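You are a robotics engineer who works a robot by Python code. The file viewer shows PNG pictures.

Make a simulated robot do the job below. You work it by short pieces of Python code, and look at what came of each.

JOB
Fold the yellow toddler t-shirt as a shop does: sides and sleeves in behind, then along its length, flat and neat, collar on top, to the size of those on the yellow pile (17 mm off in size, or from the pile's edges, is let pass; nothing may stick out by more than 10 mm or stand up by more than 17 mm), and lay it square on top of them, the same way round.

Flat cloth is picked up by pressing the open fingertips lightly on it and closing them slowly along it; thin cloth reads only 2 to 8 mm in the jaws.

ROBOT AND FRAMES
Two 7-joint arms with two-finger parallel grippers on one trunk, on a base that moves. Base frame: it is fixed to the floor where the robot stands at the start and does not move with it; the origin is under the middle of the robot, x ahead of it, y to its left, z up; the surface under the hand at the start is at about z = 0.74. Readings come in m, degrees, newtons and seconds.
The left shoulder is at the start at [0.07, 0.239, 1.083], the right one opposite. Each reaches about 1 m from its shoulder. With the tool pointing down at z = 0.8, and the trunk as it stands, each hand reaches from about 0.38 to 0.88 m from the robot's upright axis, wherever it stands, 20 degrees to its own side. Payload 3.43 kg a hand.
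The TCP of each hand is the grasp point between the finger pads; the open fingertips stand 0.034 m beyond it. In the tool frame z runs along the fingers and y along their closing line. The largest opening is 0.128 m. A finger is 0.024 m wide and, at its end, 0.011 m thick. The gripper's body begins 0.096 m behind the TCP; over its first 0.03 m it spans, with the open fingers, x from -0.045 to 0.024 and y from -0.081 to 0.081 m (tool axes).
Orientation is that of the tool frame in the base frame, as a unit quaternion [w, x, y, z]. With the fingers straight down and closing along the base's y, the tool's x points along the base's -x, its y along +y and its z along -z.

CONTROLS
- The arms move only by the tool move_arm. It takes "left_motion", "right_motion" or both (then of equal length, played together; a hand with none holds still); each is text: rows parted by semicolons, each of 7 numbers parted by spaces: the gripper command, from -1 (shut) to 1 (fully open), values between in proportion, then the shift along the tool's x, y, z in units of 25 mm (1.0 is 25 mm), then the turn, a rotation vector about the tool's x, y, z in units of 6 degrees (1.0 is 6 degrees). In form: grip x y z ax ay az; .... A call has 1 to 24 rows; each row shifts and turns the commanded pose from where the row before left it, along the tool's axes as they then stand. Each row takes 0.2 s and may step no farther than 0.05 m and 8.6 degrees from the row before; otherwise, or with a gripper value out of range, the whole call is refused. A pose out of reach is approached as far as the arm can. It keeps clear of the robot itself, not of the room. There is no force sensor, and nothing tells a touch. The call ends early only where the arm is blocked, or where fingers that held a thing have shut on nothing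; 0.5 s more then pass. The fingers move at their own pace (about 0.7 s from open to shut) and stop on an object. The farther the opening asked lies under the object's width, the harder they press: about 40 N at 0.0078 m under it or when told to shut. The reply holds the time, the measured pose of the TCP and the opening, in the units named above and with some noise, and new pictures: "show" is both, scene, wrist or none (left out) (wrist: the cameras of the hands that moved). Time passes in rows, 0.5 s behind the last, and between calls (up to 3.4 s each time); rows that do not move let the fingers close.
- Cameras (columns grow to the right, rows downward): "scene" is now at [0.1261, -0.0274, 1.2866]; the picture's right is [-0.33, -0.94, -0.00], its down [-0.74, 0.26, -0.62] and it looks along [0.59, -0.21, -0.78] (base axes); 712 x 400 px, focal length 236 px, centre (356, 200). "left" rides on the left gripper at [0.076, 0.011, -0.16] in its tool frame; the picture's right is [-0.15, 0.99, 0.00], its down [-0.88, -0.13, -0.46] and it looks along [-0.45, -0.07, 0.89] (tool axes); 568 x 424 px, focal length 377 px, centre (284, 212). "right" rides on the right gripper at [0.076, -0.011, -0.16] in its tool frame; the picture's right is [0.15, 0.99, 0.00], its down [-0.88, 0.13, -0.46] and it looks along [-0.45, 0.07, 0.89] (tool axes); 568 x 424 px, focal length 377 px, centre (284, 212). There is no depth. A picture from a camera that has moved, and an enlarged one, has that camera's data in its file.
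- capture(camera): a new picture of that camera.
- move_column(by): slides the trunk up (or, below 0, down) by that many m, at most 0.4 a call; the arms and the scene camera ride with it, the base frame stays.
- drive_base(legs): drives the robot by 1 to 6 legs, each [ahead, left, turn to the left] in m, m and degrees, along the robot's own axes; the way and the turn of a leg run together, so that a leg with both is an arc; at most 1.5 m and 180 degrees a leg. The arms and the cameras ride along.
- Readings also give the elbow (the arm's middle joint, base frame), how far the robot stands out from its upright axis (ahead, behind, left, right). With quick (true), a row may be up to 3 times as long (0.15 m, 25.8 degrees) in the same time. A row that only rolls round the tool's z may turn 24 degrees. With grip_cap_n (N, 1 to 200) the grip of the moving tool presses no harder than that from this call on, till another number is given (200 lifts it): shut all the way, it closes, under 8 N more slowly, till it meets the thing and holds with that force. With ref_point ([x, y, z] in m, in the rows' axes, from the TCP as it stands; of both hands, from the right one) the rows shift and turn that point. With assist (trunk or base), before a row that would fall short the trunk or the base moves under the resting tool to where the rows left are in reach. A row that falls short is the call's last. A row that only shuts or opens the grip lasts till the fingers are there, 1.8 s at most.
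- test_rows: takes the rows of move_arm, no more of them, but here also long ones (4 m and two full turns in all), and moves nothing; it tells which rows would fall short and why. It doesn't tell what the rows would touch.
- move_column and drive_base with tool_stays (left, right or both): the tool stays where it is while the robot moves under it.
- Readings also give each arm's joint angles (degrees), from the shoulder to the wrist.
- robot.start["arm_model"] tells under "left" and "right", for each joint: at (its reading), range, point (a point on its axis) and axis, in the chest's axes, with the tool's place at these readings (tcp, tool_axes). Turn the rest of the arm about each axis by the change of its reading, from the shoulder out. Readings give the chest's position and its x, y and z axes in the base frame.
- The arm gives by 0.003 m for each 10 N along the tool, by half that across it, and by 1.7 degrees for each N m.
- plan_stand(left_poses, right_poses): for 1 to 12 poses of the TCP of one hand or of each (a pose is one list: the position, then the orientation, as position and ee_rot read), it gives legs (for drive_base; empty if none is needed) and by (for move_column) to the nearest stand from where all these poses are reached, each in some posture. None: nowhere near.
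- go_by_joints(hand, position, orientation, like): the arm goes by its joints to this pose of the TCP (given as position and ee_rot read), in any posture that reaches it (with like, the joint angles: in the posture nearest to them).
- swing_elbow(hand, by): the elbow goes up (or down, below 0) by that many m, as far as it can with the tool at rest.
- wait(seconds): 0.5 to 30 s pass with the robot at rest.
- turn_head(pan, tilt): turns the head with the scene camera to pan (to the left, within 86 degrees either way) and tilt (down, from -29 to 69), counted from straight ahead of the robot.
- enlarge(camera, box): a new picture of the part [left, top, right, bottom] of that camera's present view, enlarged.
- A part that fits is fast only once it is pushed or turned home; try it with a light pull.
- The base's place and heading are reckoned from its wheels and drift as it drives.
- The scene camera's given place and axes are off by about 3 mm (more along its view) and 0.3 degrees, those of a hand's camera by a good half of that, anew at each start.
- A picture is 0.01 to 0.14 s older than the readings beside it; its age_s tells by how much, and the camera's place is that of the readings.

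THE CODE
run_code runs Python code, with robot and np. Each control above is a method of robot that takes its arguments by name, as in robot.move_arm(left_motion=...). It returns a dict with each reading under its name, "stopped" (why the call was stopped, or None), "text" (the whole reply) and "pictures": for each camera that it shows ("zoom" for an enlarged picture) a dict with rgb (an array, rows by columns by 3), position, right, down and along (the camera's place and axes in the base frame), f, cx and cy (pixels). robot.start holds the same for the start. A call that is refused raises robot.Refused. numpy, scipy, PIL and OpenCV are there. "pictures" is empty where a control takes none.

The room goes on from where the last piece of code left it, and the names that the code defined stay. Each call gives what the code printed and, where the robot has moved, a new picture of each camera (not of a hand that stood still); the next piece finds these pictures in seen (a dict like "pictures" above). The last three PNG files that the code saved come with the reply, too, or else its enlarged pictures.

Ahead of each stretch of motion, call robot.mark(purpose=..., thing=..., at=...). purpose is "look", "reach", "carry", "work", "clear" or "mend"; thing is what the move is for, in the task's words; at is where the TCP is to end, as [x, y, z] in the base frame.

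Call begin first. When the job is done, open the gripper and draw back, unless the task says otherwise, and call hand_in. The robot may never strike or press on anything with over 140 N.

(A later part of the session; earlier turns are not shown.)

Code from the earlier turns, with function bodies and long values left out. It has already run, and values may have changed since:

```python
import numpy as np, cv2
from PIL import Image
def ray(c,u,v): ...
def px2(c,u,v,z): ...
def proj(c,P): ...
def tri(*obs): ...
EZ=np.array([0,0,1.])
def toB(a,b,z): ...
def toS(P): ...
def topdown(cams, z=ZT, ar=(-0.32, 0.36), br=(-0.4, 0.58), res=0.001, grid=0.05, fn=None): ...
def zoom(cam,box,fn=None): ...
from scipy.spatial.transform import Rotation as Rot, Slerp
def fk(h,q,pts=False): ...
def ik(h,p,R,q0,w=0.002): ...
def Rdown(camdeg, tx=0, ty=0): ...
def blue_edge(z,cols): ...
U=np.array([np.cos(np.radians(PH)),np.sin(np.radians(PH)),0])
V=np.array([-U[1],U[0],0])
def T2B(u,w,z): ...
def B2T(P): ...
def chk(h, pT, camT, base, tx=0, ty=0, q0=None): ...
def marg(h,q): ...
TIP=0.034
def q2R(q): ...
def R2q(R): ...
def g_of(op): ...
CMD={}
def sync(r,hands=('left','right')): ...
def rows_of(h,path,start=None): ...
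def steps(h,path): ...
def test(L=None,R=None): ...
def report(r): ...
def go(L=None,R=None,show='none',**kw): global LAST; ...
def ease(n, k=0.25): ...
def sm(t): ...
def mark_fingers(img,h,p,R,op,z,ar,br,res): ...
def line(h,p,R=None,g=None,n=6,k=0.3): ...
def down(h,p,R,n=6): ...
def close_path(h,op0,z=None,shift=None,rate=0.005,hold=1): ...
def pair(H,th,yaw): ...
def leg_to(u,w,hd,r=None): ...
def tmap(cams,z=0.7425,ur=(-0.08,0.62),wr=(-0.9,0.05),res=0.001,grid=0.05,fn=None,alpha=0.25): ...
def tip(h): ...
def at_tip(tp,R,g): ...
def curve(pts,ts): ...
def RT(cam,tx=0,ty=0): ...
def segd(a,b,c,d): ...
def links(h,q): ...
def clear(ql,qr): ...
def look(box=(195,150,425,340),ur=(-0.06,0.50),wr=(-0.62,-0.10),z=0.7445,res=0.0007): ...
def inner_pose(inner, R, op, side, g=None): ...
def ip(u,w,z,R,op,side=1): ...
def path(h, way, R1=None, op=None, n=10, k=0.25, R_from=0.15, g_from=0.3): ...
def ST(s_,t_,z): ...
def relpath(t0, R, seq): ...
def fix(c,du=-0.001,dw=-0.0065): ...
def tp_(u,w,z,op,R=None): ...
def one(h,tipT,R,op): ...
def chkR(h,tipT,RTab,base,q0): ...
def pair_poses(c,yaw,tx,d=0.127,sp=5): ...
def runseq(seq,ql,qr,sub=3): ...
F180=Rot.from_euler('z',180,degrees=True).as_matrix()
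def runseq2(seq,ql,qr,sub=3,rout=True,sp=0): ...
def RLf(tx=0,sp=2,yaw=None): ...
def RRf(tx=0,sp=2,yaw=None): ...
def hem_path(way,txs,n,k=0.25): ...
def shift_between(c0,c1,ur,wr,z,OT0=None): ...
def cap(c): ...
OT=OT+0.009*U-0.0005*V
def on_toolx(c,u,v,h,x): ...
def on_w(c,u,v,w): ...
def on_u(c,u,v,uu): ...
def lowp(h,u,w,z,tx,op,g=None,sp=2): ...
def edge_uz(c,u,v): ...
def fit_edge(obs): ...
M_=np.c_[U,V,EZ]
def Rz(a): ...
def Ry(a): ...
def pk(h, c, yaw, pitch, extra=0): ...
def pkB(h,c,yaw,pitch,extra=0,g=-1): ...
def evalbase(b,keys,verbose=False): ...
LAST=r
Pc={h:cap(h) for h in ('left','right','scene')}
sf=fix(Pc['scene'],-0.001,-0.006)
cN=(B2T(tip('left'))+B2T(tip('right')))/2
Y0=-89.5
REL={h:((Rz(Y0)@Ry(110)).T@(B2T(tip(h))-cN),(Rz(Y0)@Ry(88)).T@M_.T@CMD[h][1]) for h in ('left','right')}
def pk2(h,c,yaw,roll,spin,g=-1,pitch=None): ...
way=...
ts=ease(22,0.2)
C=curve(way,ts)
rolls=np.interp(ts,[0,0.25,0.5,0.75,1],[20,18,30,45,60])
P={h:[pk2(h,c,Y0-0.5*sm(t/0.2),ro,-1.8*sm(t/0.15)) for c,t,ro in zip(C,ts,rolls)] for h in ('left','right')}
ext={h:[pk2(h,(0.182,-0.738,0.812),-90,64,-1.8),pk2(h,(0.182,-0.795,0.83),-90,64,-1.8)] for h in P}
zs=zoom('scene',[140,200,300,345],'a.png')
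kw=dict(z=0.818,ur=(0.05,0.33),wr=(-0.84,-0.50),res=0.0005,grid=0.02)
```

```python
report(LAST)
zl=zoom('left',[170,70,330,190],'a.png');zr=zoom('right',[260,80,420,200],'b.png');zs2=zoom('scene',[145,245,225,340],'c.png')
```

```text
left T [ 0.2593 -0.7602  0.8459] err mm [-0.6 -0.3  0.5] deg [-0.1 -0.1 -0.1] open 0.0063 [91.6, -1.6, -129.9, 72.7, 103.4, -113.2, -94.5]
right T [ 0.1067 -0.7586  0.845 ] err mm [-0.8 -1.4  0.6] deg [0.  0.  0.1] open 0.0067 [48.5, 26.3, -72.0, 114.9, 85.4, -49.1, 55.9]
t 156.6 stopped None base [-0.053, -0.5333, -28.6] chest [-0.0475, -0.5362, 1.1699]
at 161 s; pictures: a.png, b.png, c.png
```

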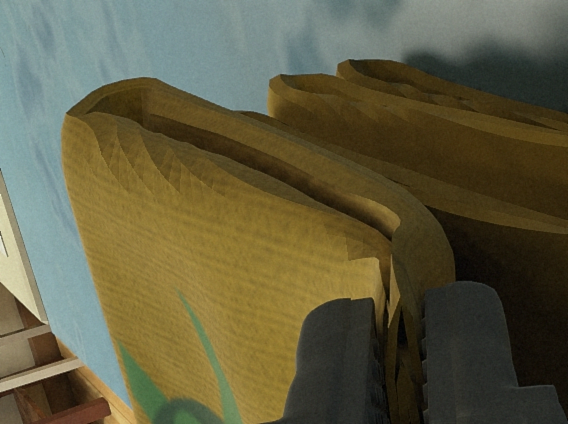

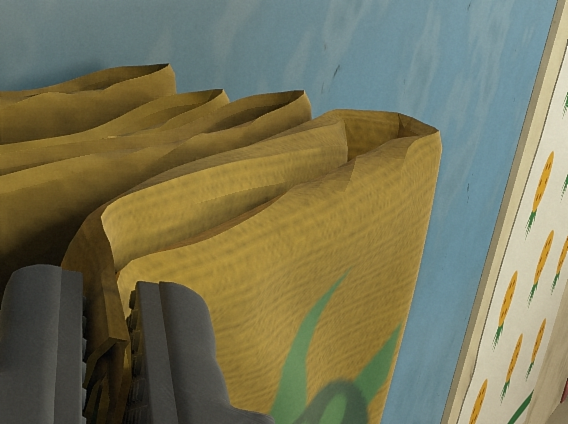

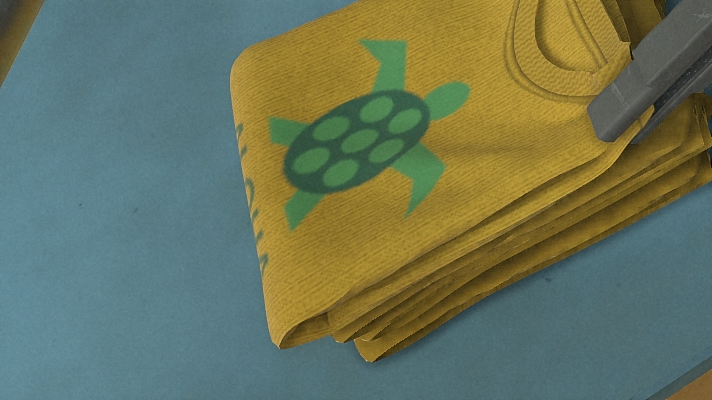

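```python
z2f=fix(zs2,-0.001,-0.005)
for nm,obs in [('mine near top',((zr,440,133),(z2f,279,348))),('mine near low',((zr,333,110),(z2f,329,336))),('pile top near',((zr,304,91),(z2f,339,343))),('pile bottom near',((zr,168,65),(z2f,367,362))),
   ('mine far top',((zl,67,114),(z2f,236,56))),('turtle leg near',((zr,350,268),(z2f,406,217))),('turtle leg far',((zl,180,290),(z2f,360,40)))]:
    X,e_=tri(*obs); print(nm,B2T(X).round(4),e_)
print({h:B2T(tip(h)).round(4) for h in ('left','right')})
```

```text
mine near top [ 0.0899 -0.56    0.8301] [array([ -2.8, -14.1]), array([-2.7, -6.9])]
mine near low [ 0.0913 -0.5708  0.8061] [array([-0.4, -2.1]), array([-0.5, -1. ])]
pile top near [ 0.0888 -0.5708  0.7977] [array([-0. , -0.4]), array([-0.1, -0.2])]
pile bottom near [ 0.0919 -0.5627  0.7551] [array([0.1, 0.3]), array([0. , 0.1])]
mine far top [ 0.2695 -0.5611  0.8273] [array([-5.4, -2.6]), array([2.1, 1.4])]
turtle leg near [ 0.1131 -0.6275  0.8365] [array([0.1, 0. ]), array([-0., -0.])]
turtle leg far [ 0.2397 -0.6236  0.8284] [array([-3.4, -1.6]), array([1.2, 0.7])]
{'left': array([ 0.2572, -0.7303,  0.8287]), 'right': array([ 0.1068, -0.7277,  0.8273])}
at 161 s; pictures: none, as the robot has not moved
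```

```python
LOW2={'left':1,'right':-1}
P={}
for h in ('left','right'):
    P[h]=[pk2(h,(0.1818,w,z),-90,ro,-1.8) for w,z,ro in [(-0.7305,0.8255,60.5),(-0.734,0.820,61),(-0.737,0.8155,62),(-0.738,0.8135,62)]]
    p,R,_=P[h][-1]; l=p+TIP*R[:,2]+LOW2[h]*R[:,1]*0.0033
    print(h,'lower pad',B2T(l).round(4),(LOW2[h]*R[:,1]).round(2))
    for d,dz,op in [(0,0,0.010),(0,0,0.018),(0.001,0,0.026),(0.005,0.0005,0.031),(0.013,0.001,0.034),(0.024,0.001,0.036),(0.037,0.001,0.036),(0.050,0.002,0.036),(0.062,0.006,0.036),(0.070,0.016,0.036),(0.074,0.030,0.036),(0.075,0.040,0.036)]:
        P[h].append(inner_pose(l-V*d+EZ*dz,R,op,LOW2[h]))
test(P['left'],P['right'])
```

```text
left lower pad [ 0.257  -0.7409  0.8113] [-0.12 -0.45 -0.89]
right lower pad [ 0.1065 -0.7382  0.8099] [-0.13 -0.46 -0.88]
every row is in reach
at 161 s; pictures: scene
```

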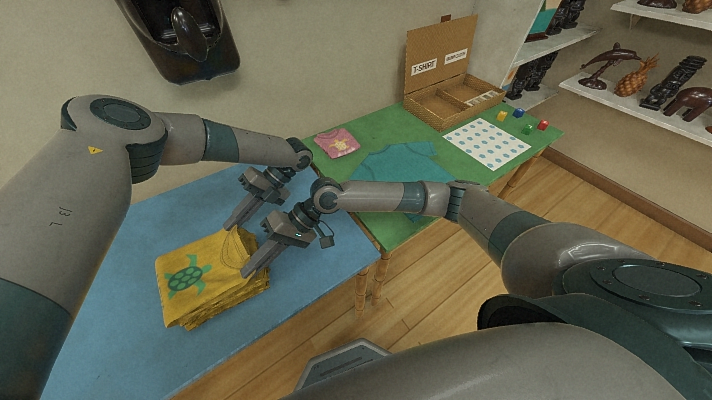

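```python
robot.mark(purpose='carry',thing='yellow toddler t-shirt (folded, onto the yellow pile)',at=list(P['left'][3][0]))
r=go(P['left'],P['right'],show='both')
zs=zoom('scene',[140,200,300,345],'a.png')
zl=zoom('left',[150,50,450,290],'b.png');zr=zoom('right',[120,60,420,300],'c.png')
```

```text
left T [ 0.2595 -0.8376  0.8832] err mm [-0.2  0.   0.3] deg [ 0.3 -0.2 -0. ] open 0.0367 [94.9, -15.1, -138.4, 57.6, 114.0, -115.0, -103.3]
right T [ 0.1068 -0.8351  0.8825] err mm [-0.3 -0.4  0.7] deg [-0.1 -0.   0.2] open 0.0372 [49.7, 35.6, -66.6, 117.8, 97.9, -51.2, 47.8]
t 165.5 stopped None base [-0.053, -0.5333, -28.6] chest [-0.0479, -0.5369, 1.169]
at 166 s; pictures: scene, right, left, a.png, b.png, c.png
```

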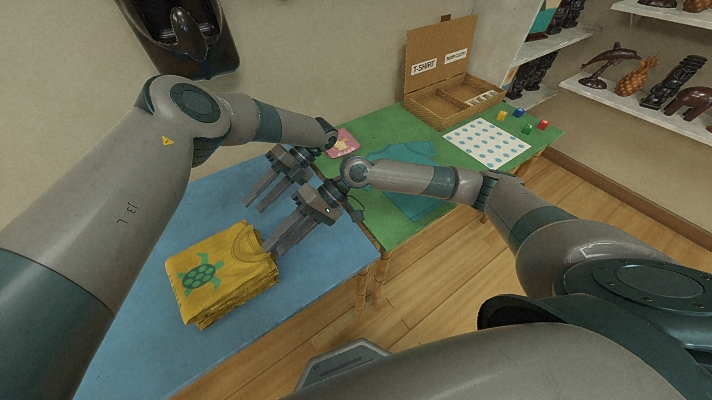

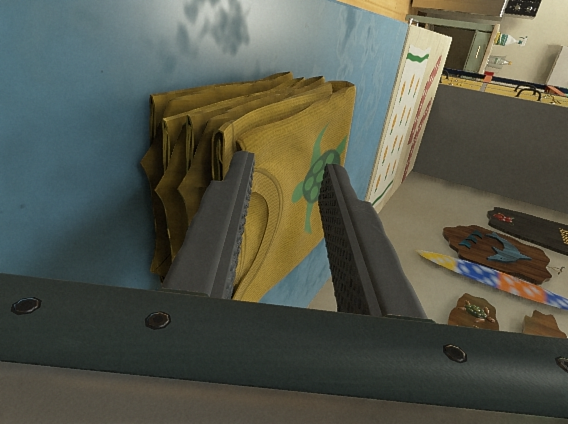

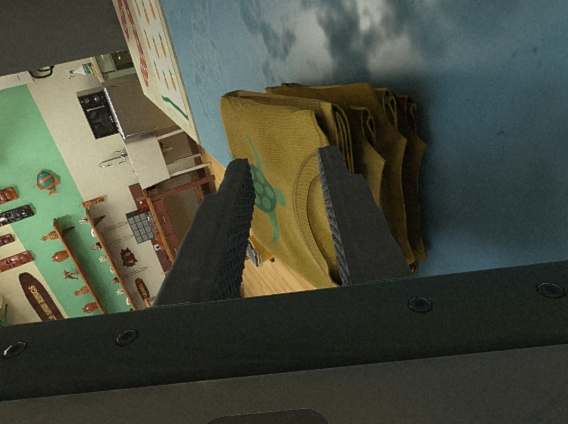

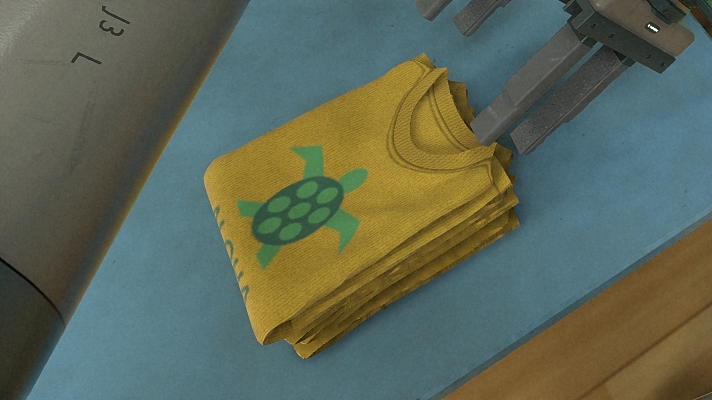

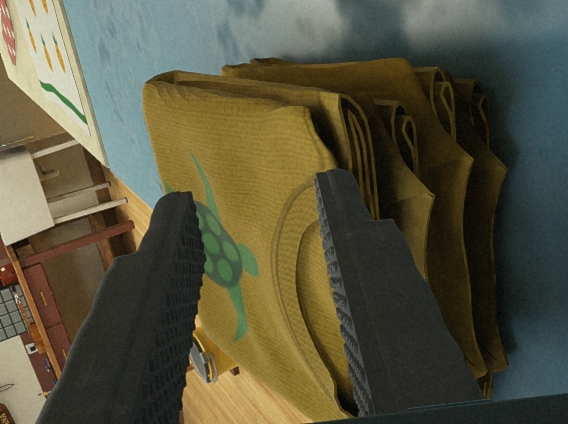

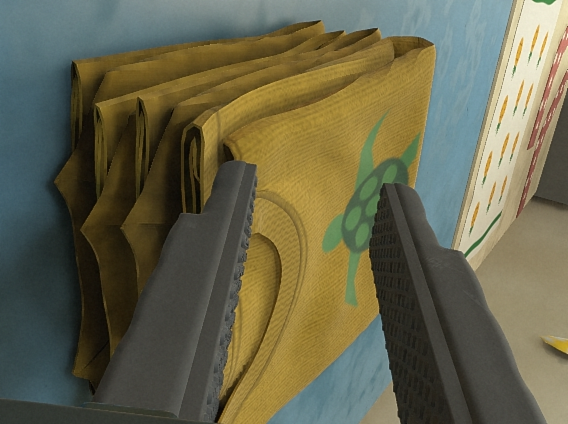

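```python
zsf=fix(zs,-0.001,-0.005)
for nm,obs in [('fold near',((zr,433,42),(zsf,264,346))),('fold far',((zl,145,85),(zsf,207,170))),('leg near',((zr,387,112),(zsf,342,254))),('leg far',((zl,192,152),(zsf,289,147),(zr,355,305))),('head',((zl,257,273),(zr,325,251),(zsf,367,172))),
  ('shoulder near',((zr,224,139),(zsf,501,190))),('shoulder far',((zl,308,109),(zsf,418,61))),('hem near',((zr,186,126),(zsf,512,189))),('hem far',((zl,345,96),(zsf,425,53))),
  ('pile tip near',((zr,121,226),(zsf,514,152))),('pile tip far',((zl,435,196),(zsf,467,84))),('pile fold near',((zr,378,29),(zsf,293,345))),('pile hem near',((zr,138,99),(zsf,517,200)))]:
    X,e_=tri(*obs); print(nm,B2T(X).round(4),e_)
kw=dict(z=0.824,ur=(0.05,0.33),wr=(-0.84,-0.50),res=0.0005,grid=0.02); tmap([zsf],fn='a.png',**kw)
zz=zoom('scene',[215,210,295,295],'b.png')
```

```text
fold near [ 0.0719 -0.5945  0.8278] [array([-1.5, -6.1]), array([-2.2, -4. ])]
fold far [ 0.2499 -0.5782  0.8243] [array([-0.3, -0.2]), array([0.3, 0.1])]
leg near [ 0.1032 -0.6626  0.8339] [array([-0.6, -2.4]), array([-0.6, -1.4])]
leg far [ 0.2261 -0.646   0.8299] [array([-5.5, -0.4]), array([1.5, 1.6]), array([-2.8,  0.7])]
head [ 0.1702 -0.6971  0.8252] [array([-4.5, -0.5]), array([-4.3, -5.3]), array([ 0.4, -2.4])]
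shoulder near [ 0.0947 -0.7882  0.8192] [array([ -4.4, -13.5]), array([-2.6, -4.9])]
shoulder far [ 0.269  -0.7674  0.8183] [array([7.1, 4.5]), array([-2.9, -1.5])]
hem near [ 0.0932 -0.796   0.8092] [array([-2.9, -8.1]), array([-1.6, -2.8])]
hem far [ 0.2761 -0.778   0.812 ] [array([-1.3, -0.9]), array([0.6, 0.2])]
pile tip near [ 0.1325 -0.811   0.7953] [array([-1.1, -3.3]), array([-0.5, -1.2])]
pile tip far [ 0.235  -0.7991  0.7883] [array([1.2, 0.8]), array([-0.5, -0.1])]
pile fold near [ 0.0725 -0.6012  0.7972] [array([-0.3, -1.4]), array([-0.5, -0.9])]
pile hem near [ 0.0906 -0.7944  0.7872] [array([-1.4, -3.5]), array([-0.8, -1.2])]
at 166 s; pictures: a.png, b.png
```

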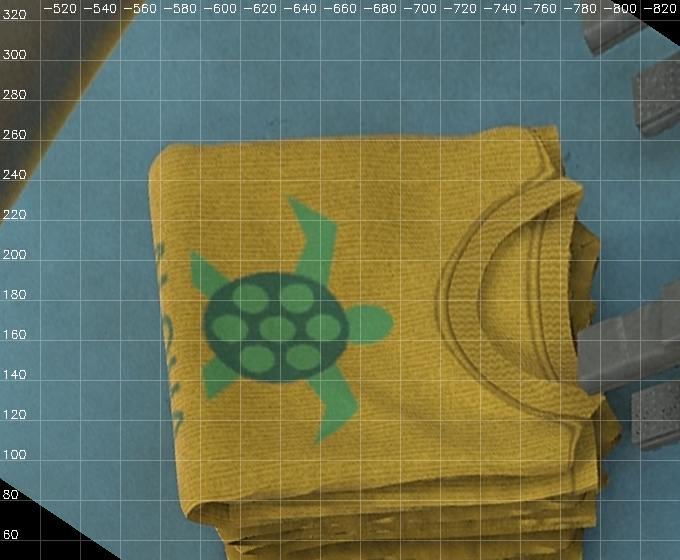

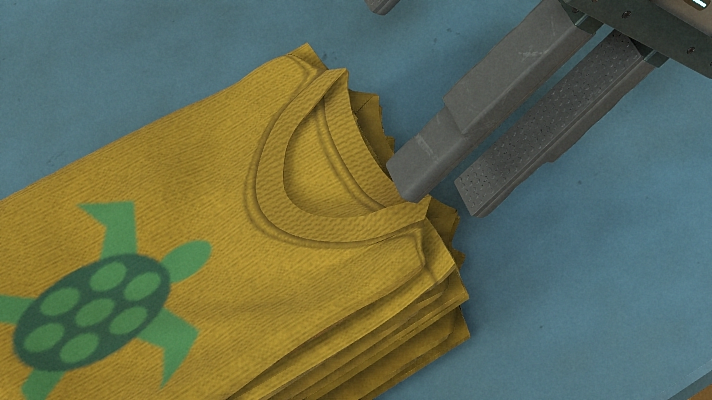

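```python
sync(r)
PY=6.3; ax=np.array([np.sin(np.radians(PY)),-np.cos(np.radians(PY))]); lat=np.array([np.cos(np.radians(PY)),np.sin(np.radians(PY))])
F0=np.array([0.161,-0.582])   # middle of the fold
def PS(l,t,z): p=F0+l*ax+t*lat; return np.array([p[0],p[1],z])
def Rpat(h,tilt=0,sp=3): return RT(PY,tilt,-sp) if h=='left' else RT(PY,tilt,sp)@F180
P={}
for h,t in (('left',0.062),('right',-0.062)):
    t0=B2T(tip(h)); e=PS(0.05,t,0.895)
    P[h]=path(h,[t0*0.6+e*0.4+[0,0,0.018],e],R1=Rpat(h),op=0.05,n=14,k=0.25,R_from=0,g_from=0)
    sl=Slerp([0,1],Rot.from_matrix([CMD[h][1],Rpat(h)])); P[h]=[at_tip(p+TIP*R[:,2],sl(min(1,float(t_))).as_matrix(),g) for (p,R,g),t_ in zip(P[h],ease(14,0.25))]
print(steps('left',P['left']),steps('right',P['right'])); test(P['left'],P['right'])
```

```text
(np.float64(0.0216), np.float64(5.96)) (np.float64(0.0198), np.float64(5.87))
every row is in reach
at 166 s; pictures: scene
```

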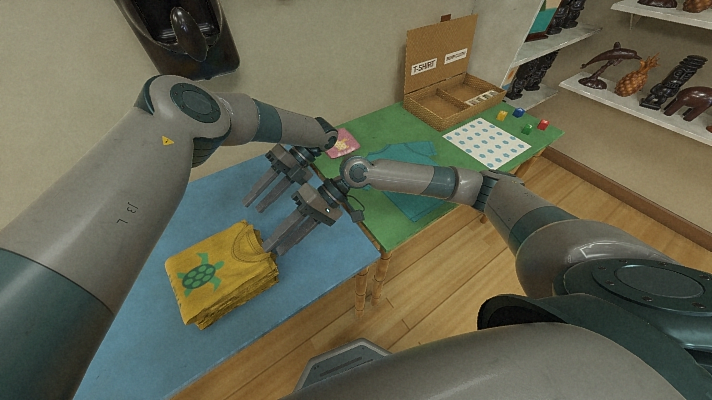

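```python
robot.mark(purpose='reach',thing='yellow toddler t-shirt (press it flat)',at=list(T2B(*PS(0.05,0.07,0.845))))
r=go(P['left'],P['right'],show='both')
Pd=r['pictures']; zs=zoom('scene',[140,200,300,345],'a.png')
```

```text
left T [ 0.23   -0.6245  0.9275] err mm [ 0.2  0.2 -1.5] deg [-0.3  0.2 -0.1] open 0.051 [113.8, 51.0, -122.4, 120.7, 99.4, -71.2, -96.1]
right T [ 0.1036 -0.6392  0.9285] err mm [ 0.3 -0.6 -0.5] deg [-0.1  0.1 -0.1] open 0.0502 [86.4, -15.3, -87.7, 98.6, 83.9, -94.0, 93.0]
t 169.6 stopped None base [-0.053, -0.5333, -28.6] chest [-0.0465, -0.5332, 1.1697]
at 170 s; pictures: scene, right, left, a.png
```

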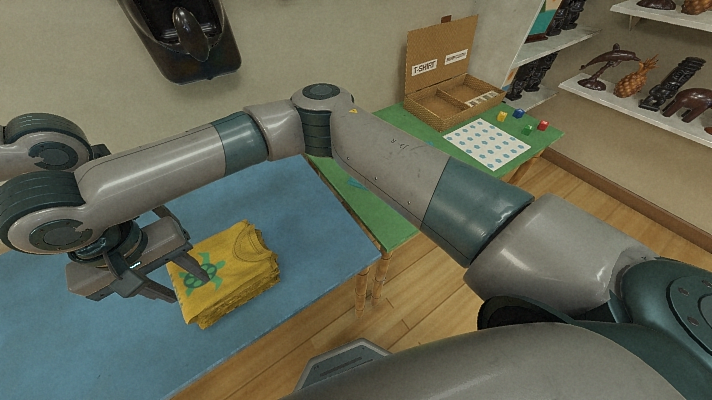

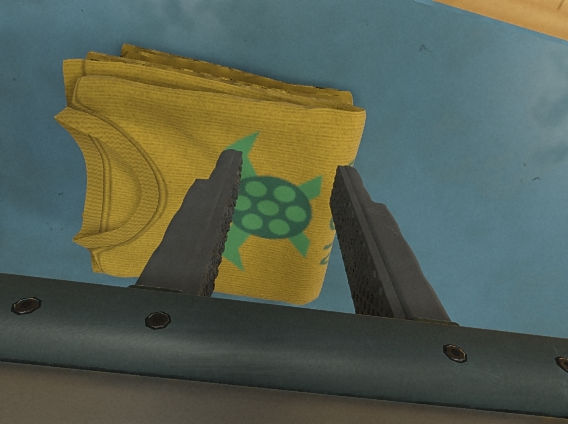

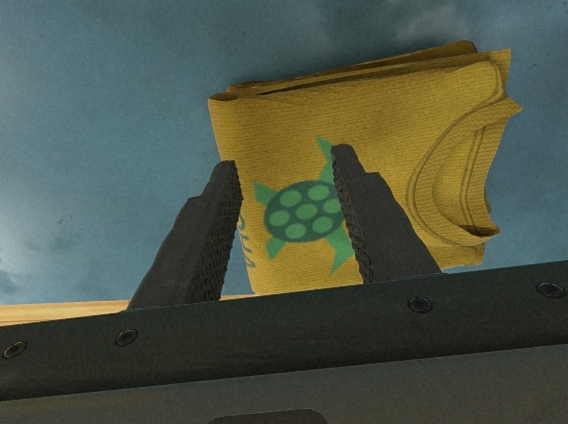

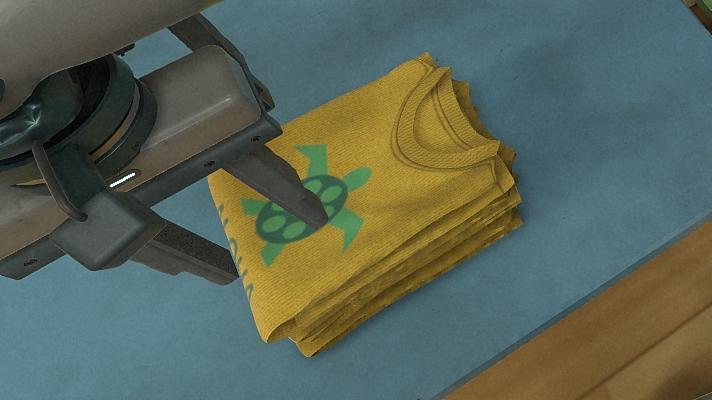

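```python
def tiles(cam,box,nx=2,ny=2):
    x0,y0,x1,y1=box; out=[]
    for i in range(nx):
        for j in range(ny):
            out.append(zoom(cam,[max(0,x0+(x1-x0)*i/nx-4),max(0,y0+(y1-y0)*j/ny-4),min(568,x0+(x1-x0)*(i+1)/nx+4),min(424,y0+(y1-y0)*(j+1)/ny+4)]))
    return out
def pmap(cams,z,lr=(-0.03,0.25),tr=(-0.12,0.12),res=0.0004,dl=0.0):
    Lx=lr[0]+res*np.arange(int(round((lr[1]-lr[0])/res)))+dl; Ty=tr[1]-res*np.arange(int(round((tr[1]-tr[0])/res)))
    TT,LL=np.meshgrid(Ty,Lx,indexing='ij'); uw=F0+LL[...,None]*ax+TT[...,None]*lat
    zz=z if np.isscalar(z) else z[...,None]
    Pw=OT+uw[...,:1]*U+uw[...,1:]*V+zz*EZ; out=np.zeros(TT.shape+(3,),np.uint8)
    for c in cams:
        uv=(proj(c,Pw)-0.5).astype(np.float32); hh,ww=c['rgb'].shape[:2]
        m=(uv[...,0]>=0)&(uv[...,0]<ww-1)&(uv[...,1]>=0)&(uv[...,1]<hh-1)
        out[m]=cv2.remap(np.ascontiguousarray(c['rgb']),uv[...,0],uv[...,1],cv2.INTER_LINEAR)[m]
    return out
def grid_on(im,lr=(-0.03,0.25),tr=(-0.12,0.12),res=0.0004):
    ov=im.copy()
    for l in np.arange(-0.02,lr[1],0.02): x=int(round((l-lr[0])/res)); cv2.line(ov,(x,0),(x,im.shape[0]),(255,255,255),1)
    for t in np.arange(-0.1,0.11,0.02): y=int(round((tr[1]-t)/res)); cv2.line(ov,(0,y),(im.shape[1],y),(255,255,255),1)
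    o=cv2.addWeighted(ov,0.22,im,0.78,0)
    for l in np.arange(-0.02,lr[1],0.02): cv2.putText(o,'%d'%round(l*1000),(int((l-lr[0])/res)+2,12),0,0.4,(255,255,255),1)
    for t in np.arange(-0.1,0.11,0.02): cv2.putText(o,'%d'%round(t*1000),(2,int((tr[1]-t)/res)-2),0,0.4,(255,255,255),1)
    return o
def feat(im):
    g=np.log(im[...,:2].astype(np.float32).sum(2)+10); return cv2.GaussianBlur(g,(0,0),1.3)-cv2.GaussianBlur(g,(0,0),5)
def yellow(im): return ((im[...,1].astype(int)-im[...,2]>14)&(im[...,0].astype(int)+25>im[...,2])).astype(np.float32)
def sweep(TL,TR,zs_,dls=(0,),sig=14):
    best=None
    vol=[]
    for z in zs_:
        A=pmap(TL,z); a=feat(A); ma=cv2.erode(yellow(A),np.ones((9,9))); sc=None
        for dl in dls:
            B=pmap(TR,z,dl=dl); b=feat(B); m=ma*cv2.erode(yellow(B),np.ones((9,9)))
            G=lambda x: cv2.GaussianBlur(x*m,(0,0),sig)
            n=G(a*b)/np.sqrt(G(a*a)*G(b*b)+1e-12); n[G(np.ones_like(a))<0.4]=0
            sc=n if sc is None else np.maximum(sc,n)
        vol.append(sc)
    vol=np.array(vol); return np.array(zs_)[vol.argmax(0)],vol.max(0)
TL=tiles('left',(195,35,535,300)); TR=tiles('right',(45,35,375,310))
A=pmap(TL,0.827);B=pmap(TR,0.827)
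Image.fromarray(np.hstack([grid_on(A),grid_on(B)])).save('a.png')
for z in (0.824,0.827,0.83,0.833):
    a=feat(pmap(TL,z));b=feat(pmap(TR,z)); y0,x0=290,150
    res=cv2.matchTemplate(b[y0-70:y0+70+40,x0-40:x0+120],a[y0-30:y0+70,x0:x0+80],cv2.TM_CCOEFF_NORMED);_,mx,_,loc=cv2.minMaxLoc(res); print(z,(loc[0]-40)*0.4,(loc[1]-40)*0.4,round(mx,2))
```

```text
0.824 -5.2 -5.6000000000000005 0.56
0.827 -4.800000000000001 -2.0 0.56
0.83 -4.800000000000001 1.6 0.57
0.833 -4.4 4.800000000000001 0.6
at 170 s; pictures: a.png
```

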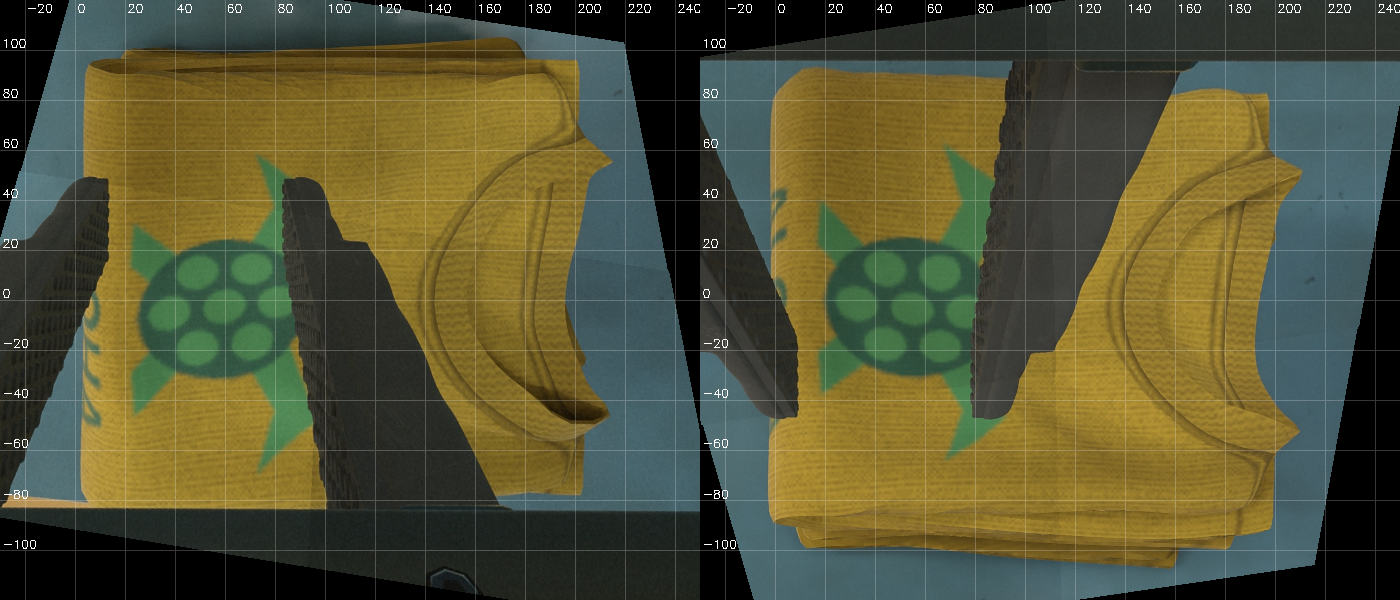

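```python
def hmap(TL,TR,fn,dl=-0.0046,z0=0.802,z1=0.842):
    Z,Q=sweep(TL,TR,np.arange(z0,z1,0.0008),dls=(dl-0.0006,dl+0.0006))
    col=cv2.applyColorMap(np.clip((Z-0.805)/0.033*255,0,255).astype(np.uint8),cv2.COLORMAP_JET)[...,::-1].copy(); col[Q<0.3]=40
    Image.fromarray(np.hstack([grid_on(pmap(TL,0.824)),grid_on(col)])).save(fn)
    print('    '+' '.join('%3d'%l for l in range(10,210,15)))
    for t in range(80,-81,-16):
        y=int((0.12-t/1000)/0.0004); print('%3d '%t+' '.join(('%3d'%round((Z[y,int((l/1000+0.03)/0.0004)]-0.796)*1000) if Q[y,int((l/1000+0.03)/0.0004)]>0.3 else '  .') for l in range(10,210,15)))
    return Z,Q
Z,Q=hmap(TL,TR,'a.png')
```

```text
10  25  40  55  70  85 100 115 130 145 160 175 190 205
 80  34  32  39  39  38   .   .   .   .   .   .  28  27  23
 64  35  39  39   .  36   .   .   .   .   .   .  25  24  25
 48  27  39   .   .  33  34   .   .   .   .  27  25  24   .
 32   .  39  34  32  32   .   .   .   .  28  26  25  24  23
 16   .  37  34  32  31   6   .   .   .  28  27  24  23  19
  0  27  36  34  31  28  28   .   .  31  28  28  22  23  13
-16   .  37  34  32  29   .   .   .   .  28  28  20  17  14
-32   .  38  33  32  31   .   .   .   .  28  28  28  20  21
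-48  33  39  36  33  32  32   .   .   .   .  28  28  11   .
-64  32   .   .   .  35  32   .   .   .   .   .  28  29  25
-80  28  28  31  23  30  24   .   .   .   .   .  25   .  23
at 170 s; pictures: a.png
```

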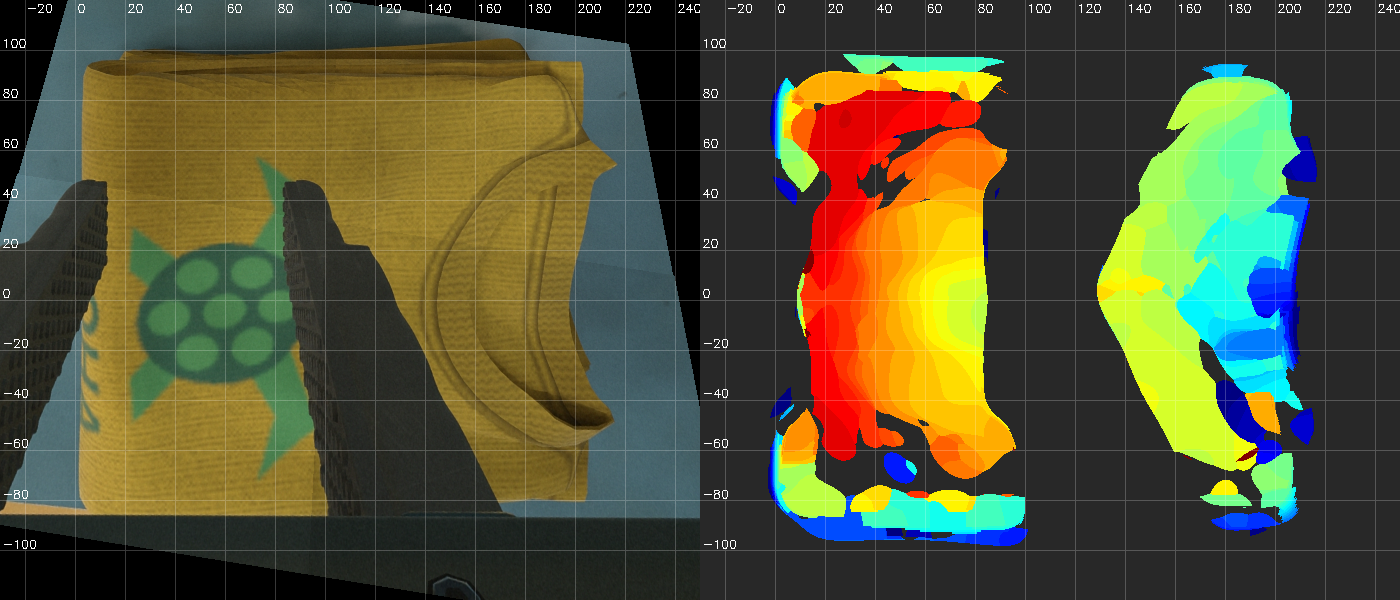

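```python
sync(r)
def patp(h,l,t,z,op=0.05,tilt=0): return at_tip(T2B(*PS(l,t,z)),Rpat(h,tilt),g_of(op))
P={}
for h,t,t2 in (('left',0.068,0.066),('right',-0.066,-0.062)):
    P[h]=[patp(h,0.051,t,z) for z in (0.886,0.868,0.849,0.832,0.819,0.810,0.8045,0.803,0.803,0.803,0.810,0.826,0.848,0.868,0.878)]
test(P['left'],P['right'])
robot.mark(purpose='work',thing='yellow toddler t-shirt (press it flat)',at=list(P['left'][8][0]))
r=go(P['left'][:10],P['right'][:10],show='none')
zoom('left',[150,40,560,330],'b.png');zoom('right',[10,40,420,330],'c.png')
r=go(P['left'][10:],P['right'][10:],show='none')
TL=tiles('left',(185,25,565,310)); TR=tiles('right',(15,25,385,310))
Z,Q=hmap(TL,TR,'a.png')
```

```text
every row is in reach
left T [ 0.2356 -0.6233  0.8448] err mm [0.1 1.8 7.8] deg [ 0.3 -0.5  0.4] open 0.0479 [102.1, 49.8, -121.8, 117.6, 89.1, -67.1, -93.6]
right T [ 0.0989 -0.6364  0.8447] err mm [0.6 3.7 7.7] deg [ 0.4 -0.6 -0. ] open 0.05 [79.7, -15.0, -95.8, 97.6, 76.2, -87.9, 92.8]
t 172.2 stopped None base [-0.053, -0.5331, -28.6] chest [-0.0495, -0.5314, 1.1723]
left T [ 0.2355 -0.6251  0.9123] err mm [-0.4  0.   0.3] deg [ 0.1 -0.   0.2] open 0.0506 [109.5, 51.3, -119.2, 119.7, 96.8, -72.6, -95.4]
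right T [ 0.0991 -0.64    0.9126] err mm [-0.1  0.1  0.6] deg [-0.  -0.1 -0.1] open 0.0502 [85.1, -15.1, -89.1, 99.6, 82.3, -93.1, 93.8]
t 174.2 stopped None base [-0.053, -0.5333, -28.6] chest [-0.0465, -0.533, 1.1693]
     10  25  40  55  70  85 100 115 130 145 160 175 190 205
 80  18  18  22   .   .  17   .   .   .   .   .  19  22  16
 64   .   .  31  22  30   .   .   .   .   .   .  23  22   9
 48   8   .  31   6  30   .   .   .   .   .  25  24  24   .
 32   .  32  32  30  29   .   .   .   .  27  26  21  22  16
 16   .  32  30  27  28   .   .   .   .  27  26  22  16  10
  0  32  31  29  27  26   .   .   .   .  28  24  20  14   8
-16   .  32  31  30  28   .   .   .   .  31  28  16  16   8
-32   .  31  31  30  29   .   .   .   .   .  28  10  19   .
-48   8   .  28  28  28   .   .   .   .   .  28  11  32  11
-64   .   .   .   .  28  28   .   .   .   .   .  28  13   .
-80   9  10   6  12  12   6   6   .   .   .   .   .   .   .
at 174 s; pictures: scene, right, left, b.png, c.png, a.png
```

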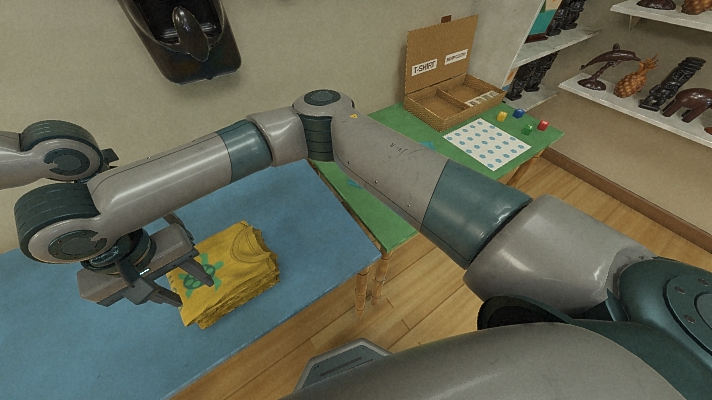

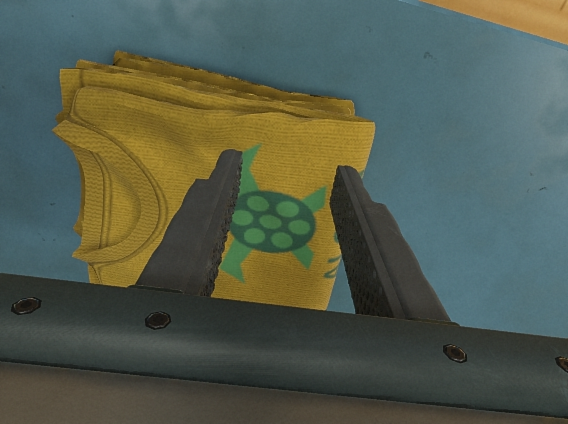

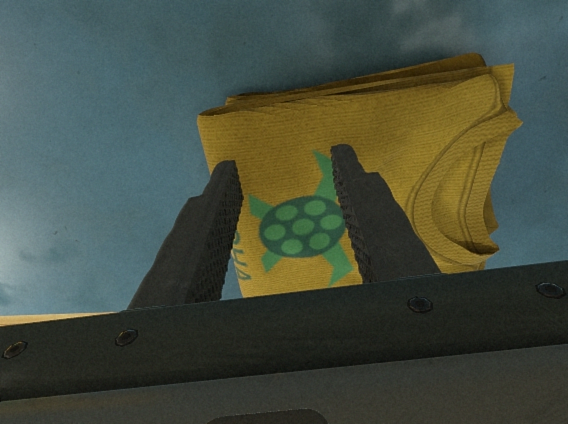

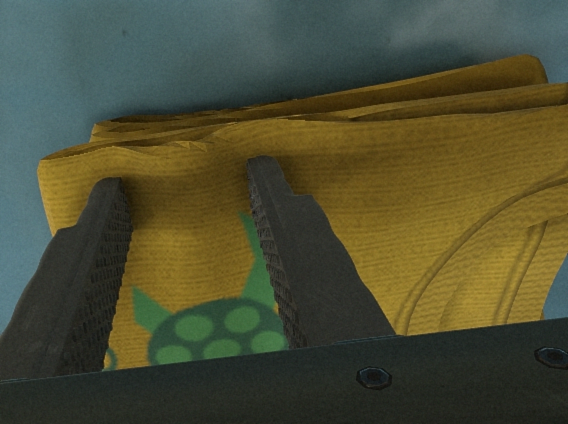

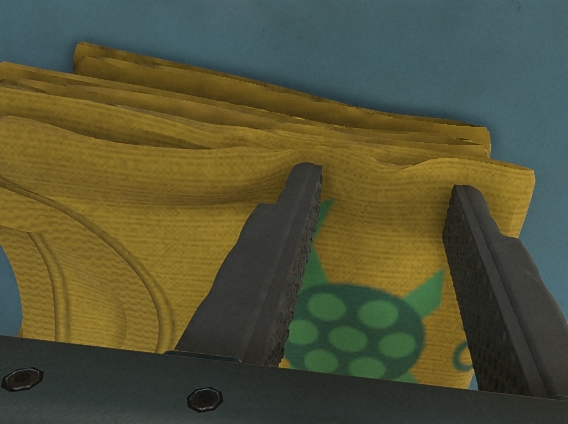

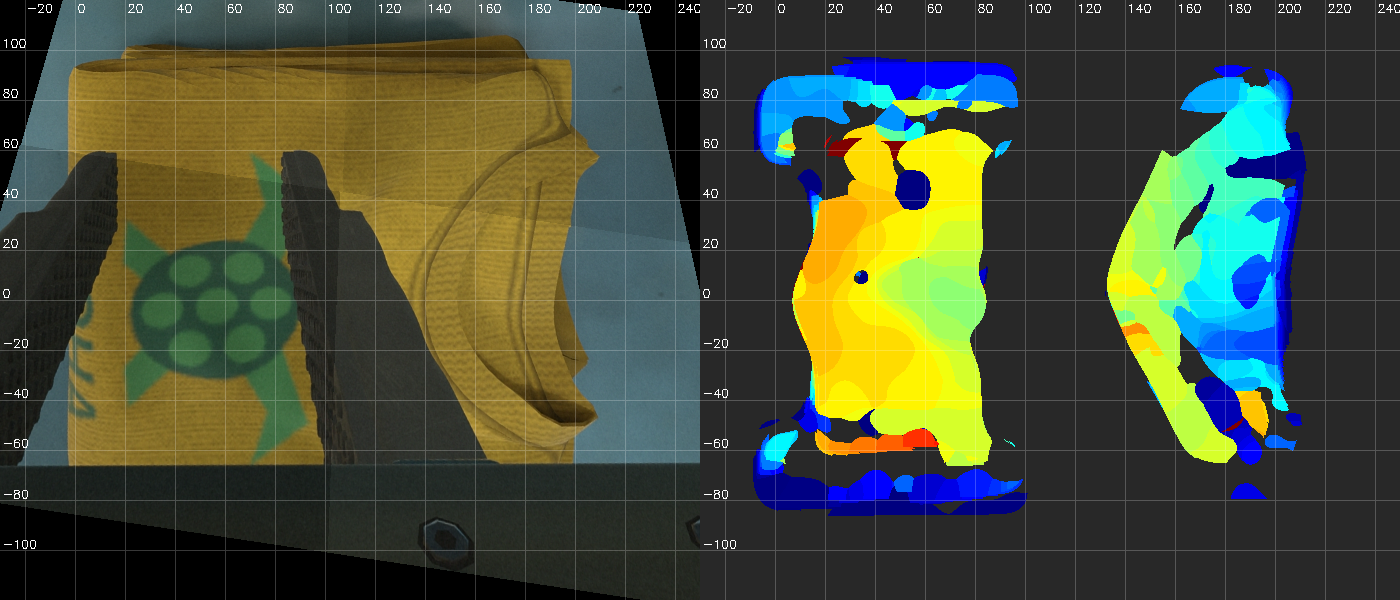

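```python
ref_before=zoom('scene',[140,200,300,345])
P={}
for h,t0,t in (('left',0.068,0.061),('right',-0.066,-0.057)):
    seq=[(0.060,0.877),(0.082,0.875),(0.110,0.870),(0.136,0.861),(0.152,0.848),(0.157,0.833),(0.158,0.821),(0.158,0.8135),(0.158,0.8105),(0.1585,0.8103),(0.161,0.8103),(0.1645,0.8103),(0.1675,0.8103),(0.169,0.8103),(0.169,0.8103)]
    P[h]=[patp(h,l,t0+(t-t0)*min(1,(i+1)/5),z) for i,(l,z) in enumerate(seq)]
test(P['left'],P['right'])
```

```text
every row is in reach
at 174 s; pictures: scene, 240_zoom.png
```

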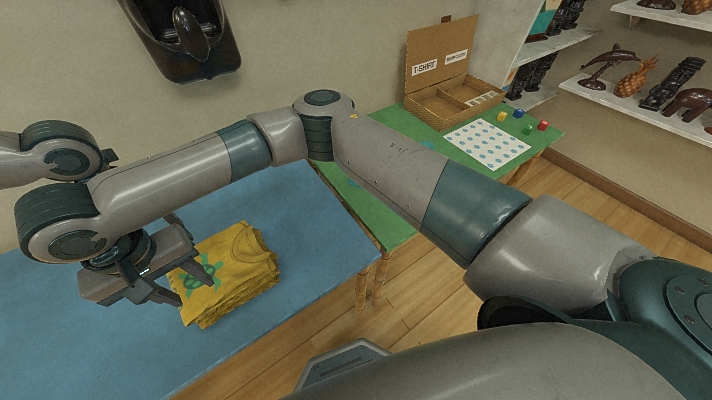

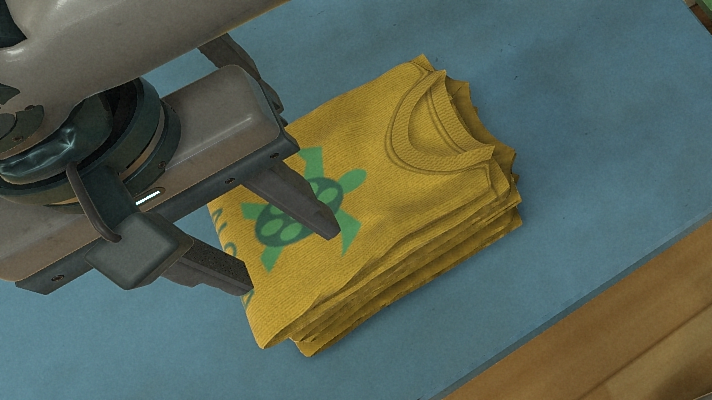

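```python
robot.mark(purpose='mend',thing='yellow toddler t-shirt (square it on the pile)',at=list(P['left'][-1][0]))
r=go(P['left'],P['right'],show='both')
zs=zoom('scene',[140,200,300,345],'a.png')
TL=[r['pictures']['left']];TR=[r['pictures']['right']]
Image.fromarray(np.hstack([grid_on(pmap(TL,0.815)),grid_on(pmap(TR,0.815))])).save('b.png')
```

```text
left T [ 0.2423 -0.7416  0.8455] err mm [0.7 1.3 1.2] deg [ 0.1 -0.4  0.3] open 0.05 [100.0, 34.3, -117.9, 110.8, 92.9, -66.4, -85.7]
right T [ 0.1205 -0.7547  0.8458] err mm [-0.2  1.8  1.5] deg [ 0.4 -0.2 -0.1] open 0.0504 [80.4, 0.7, -94.3, 109.1, 76.1, -88.5, 88.4]
t 177.6 stopped None base [-0.053, -0.5333, -28.6] chest [-0.0474, -0.5333, 1.1687]
at 178 s; pictures: scene, right, left, a.png, b.png
```

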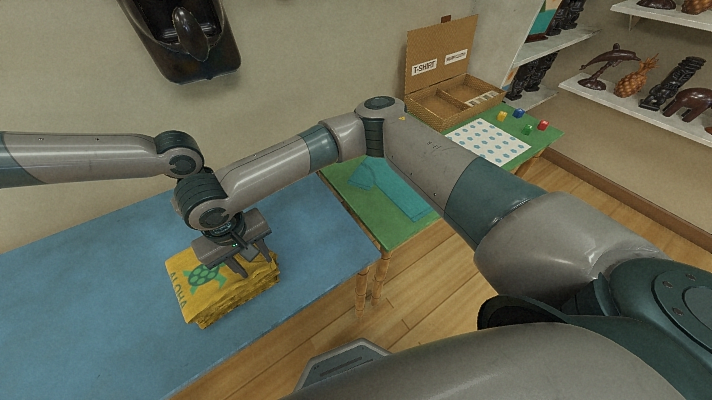

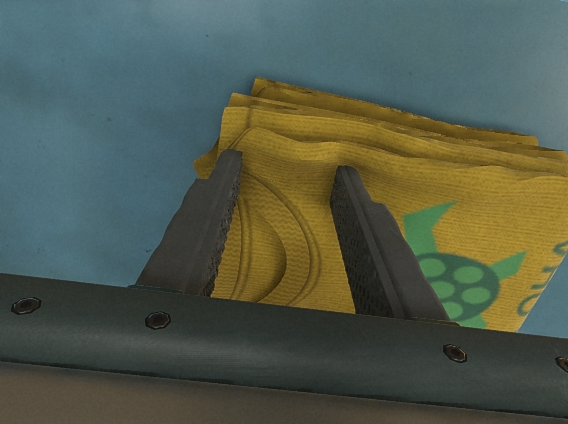

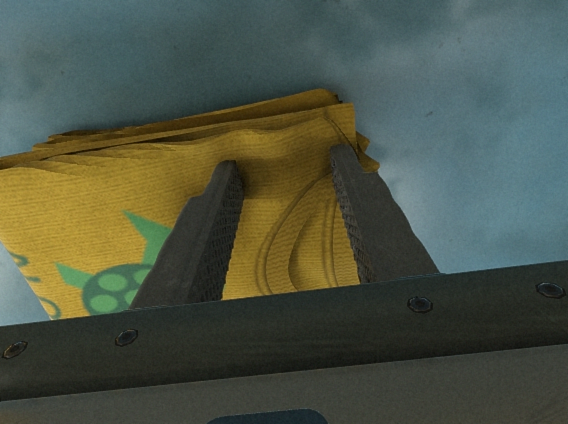

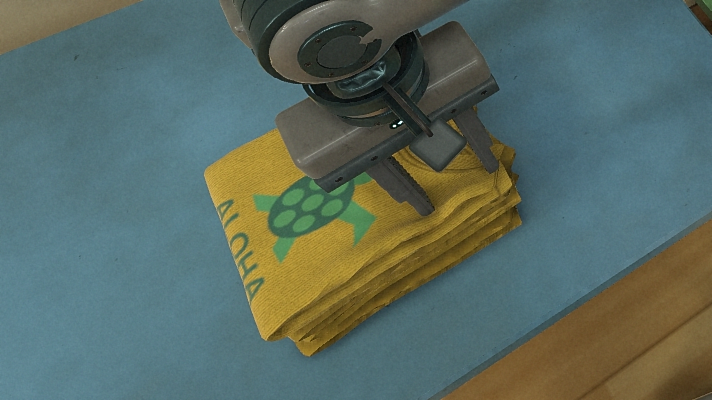

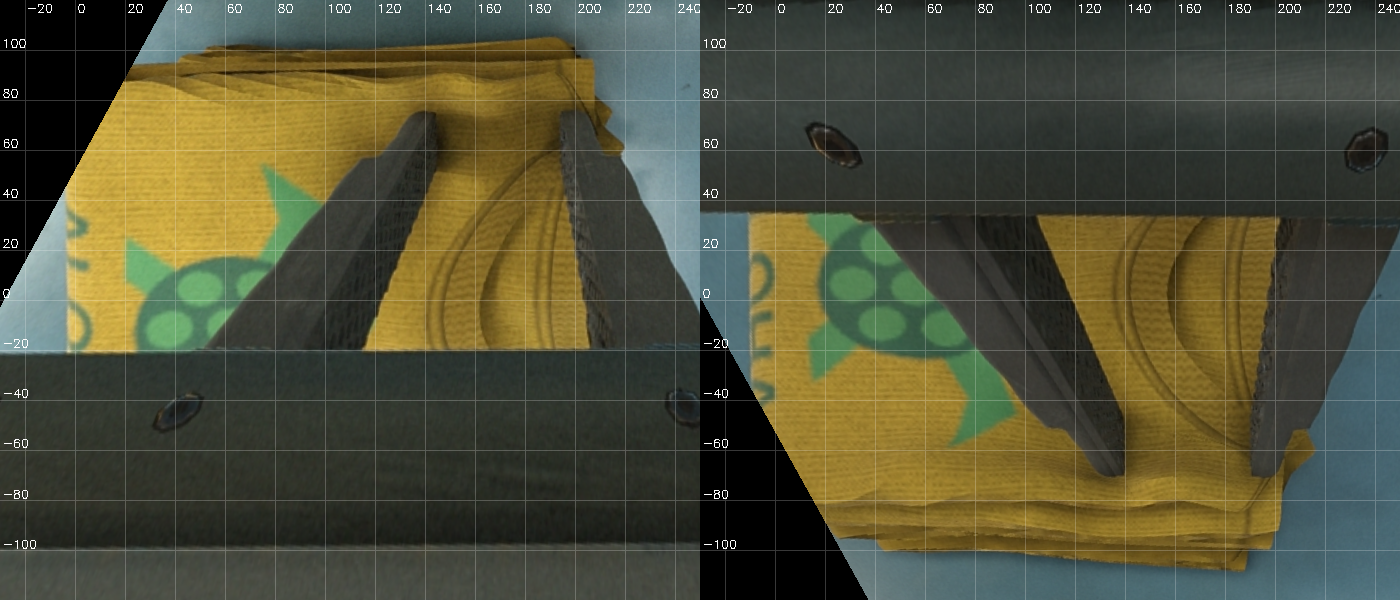

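```python
P={}
for h,t,t2 in (('left',0.061,0.072),('right',-0.057,-0.041)):
    S=[(0.171,t,0.8103,0),(0.1725,t,0.8100,0),(0.173,t,0.8075,0),(0.1735,t,0.8065,0),(0.173,t,0.810,0),(0.172,t,0.822,0),(0.168,t,0.841,0)]
    S+=[(l,t+(t2-t)*k,z,-3*k) for l,z,k in [(0.152,0.855,0.15),(0.125,0.861,0.38),(0.095,0.862,0.62),(0.068,0.858,0.85),(0.052,0.847,1),(0.047,0.833,1),(0.047,0.821,1),(0.0475,0.812,1),(0.0485,0.8065,1),(0.049,0.8055,1)]]
    S+=[(0.049,t2,0.8055,-3),(0.0485,t2,0.809,-3),(0.047,t2,0.820,-3),(0.047,t2,0.838,-3),(0.047,t2,0.850,-3)]
    P[h]=[patp(h,l,t_,z,0.05,ti) for l,t_,z,ti in S]
print(len(P['left']),steps('left',P['left'])); test(P['left'],P['right'])
```

```text
22 (np.float64(0.0306), np.float64(0.72))
every row is in reach
at 181 s; pictures: scene
```

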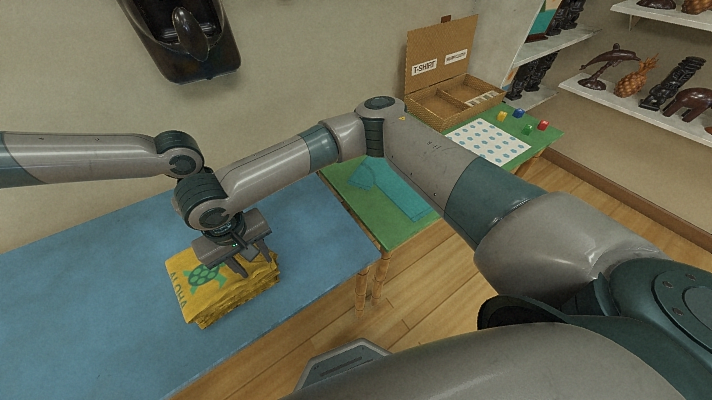

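```python
robot.mark(purpose='work',thing='yellow toddler t-shirt (press it flat)',at=list(P['left'][16][0]))
r=go(P['left'],P['right'])
P={}
for h,t,t2 in (('left',0.072,0.040),('right',-0.041,-0.073)):
    S=[(0.047,t+(t2-t)*k,z) for k,z in [(0.2,0.854),(0.6,0.853),(0.92,0.845),(1,0.832),(1,0.820)]]+[(0.0475,t2,0.812),(0.0485,t2,0.8065),(0.049,t2,0.8055),(0.049,t2,0.8055),(0.0485,t2,0.809),(0.047,t2,0.820),(0.047,t2,0.84)]
    te=0.058 if h=='left' else -0.058
    S+=[(0.05,t2+(te-t2)*0.3,0.865),(0.055,t2+(te-t2)*0.7,0.888),(0.058,te,0.90)]
    P[h]=[patp(h,l,t_,z,0.05,-3) for l,t_,z in S]
test(P['left'],P['right'])
r=go(P['left'],P['right'],show='both')
TL=tiles('left',(175,25,555,310)); TR=tiles('right',(25,25,395,310))
Z,Q=hmap(TL,TR,'a.png'); zs=zoom('scene',[140,200,300,345],'b.png')
```

```text
left T [ 0.24   -0.6183  0.8832] err mm [ 0.8  0.3 -0.7] deg [0.2 0.  0.2] open 0.0498 [106.4, 53.6, -120.0, 119.2, 93.8, -68.4, -97.5]
right T [ 0.1233 -0.6315  0.884 ] err mm [-0.1  0.2  0.1] deg [-0.   0.  -0.1] open 0.0502 [84.2, -17.7, -92.4, 92.2, 81.2, -92.5, 89.4]
t 186.0 stopped None base [-0.0531, -0.5334, -28.6] chest [-0.0464, -0.5329, 1.1685]
every row is in reach
left T [ 0.227  -0.6311  0.9339] err mm [ 0.4  0.1 -0. ] deg [0.2 0.  0.2] open 0.0498 [111.3, 53.0, -117.5, 121.7, 98.8, -72.2, -95.3]
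right T [ 0.1077 -0.6443  0.9347] err mm [0.  0.2 0.8] deg [-0.1  0.  -0.1] open 0.0502 [88.1, -16.2, -88.1, 97.2, 85.4, -95.8, 92.5]
t 189.6 stopped None base [-0.053, -0.5333, -28.6] chest [-0.0464, -0.5329, 1.1692]
     10  25  40  55  70  85 100 115 130 145 160 175 190 205
 80   .  30  31  32  29  30   .   .   .   .   .   .  20   .
 64  30  30  30  29  28  29   .   .   .   .   .  22  22   8
 48  28  31  30  29  29  32  32   .   .   .  26  24  22  22
 32   .  30  29  28  28  31   .   .   .   .  27  23  20   .
 16   .  30  29  28  28  28   .   .   .  28  28  20  17  11
  0   .  30  28  26  25  26   .   .   .  26  19  19  17  12
-16   .  30  29  27  26  26   .   .   .   .  25  17  16  13
-32   .  30  30  29  27  28   6   .   .   .  26  24  16  12
-48  27  28  28  27  27  28  28   .   .   .  28  25   6   .
-64  25  27  28  13  27  26   .   .   .   .   .  26  24   .
-80  21  27  29  27  27  29  28   .   .   .   .   .  22   .
at 190 s; pictures: scene, right, left, a.png, b.png
```

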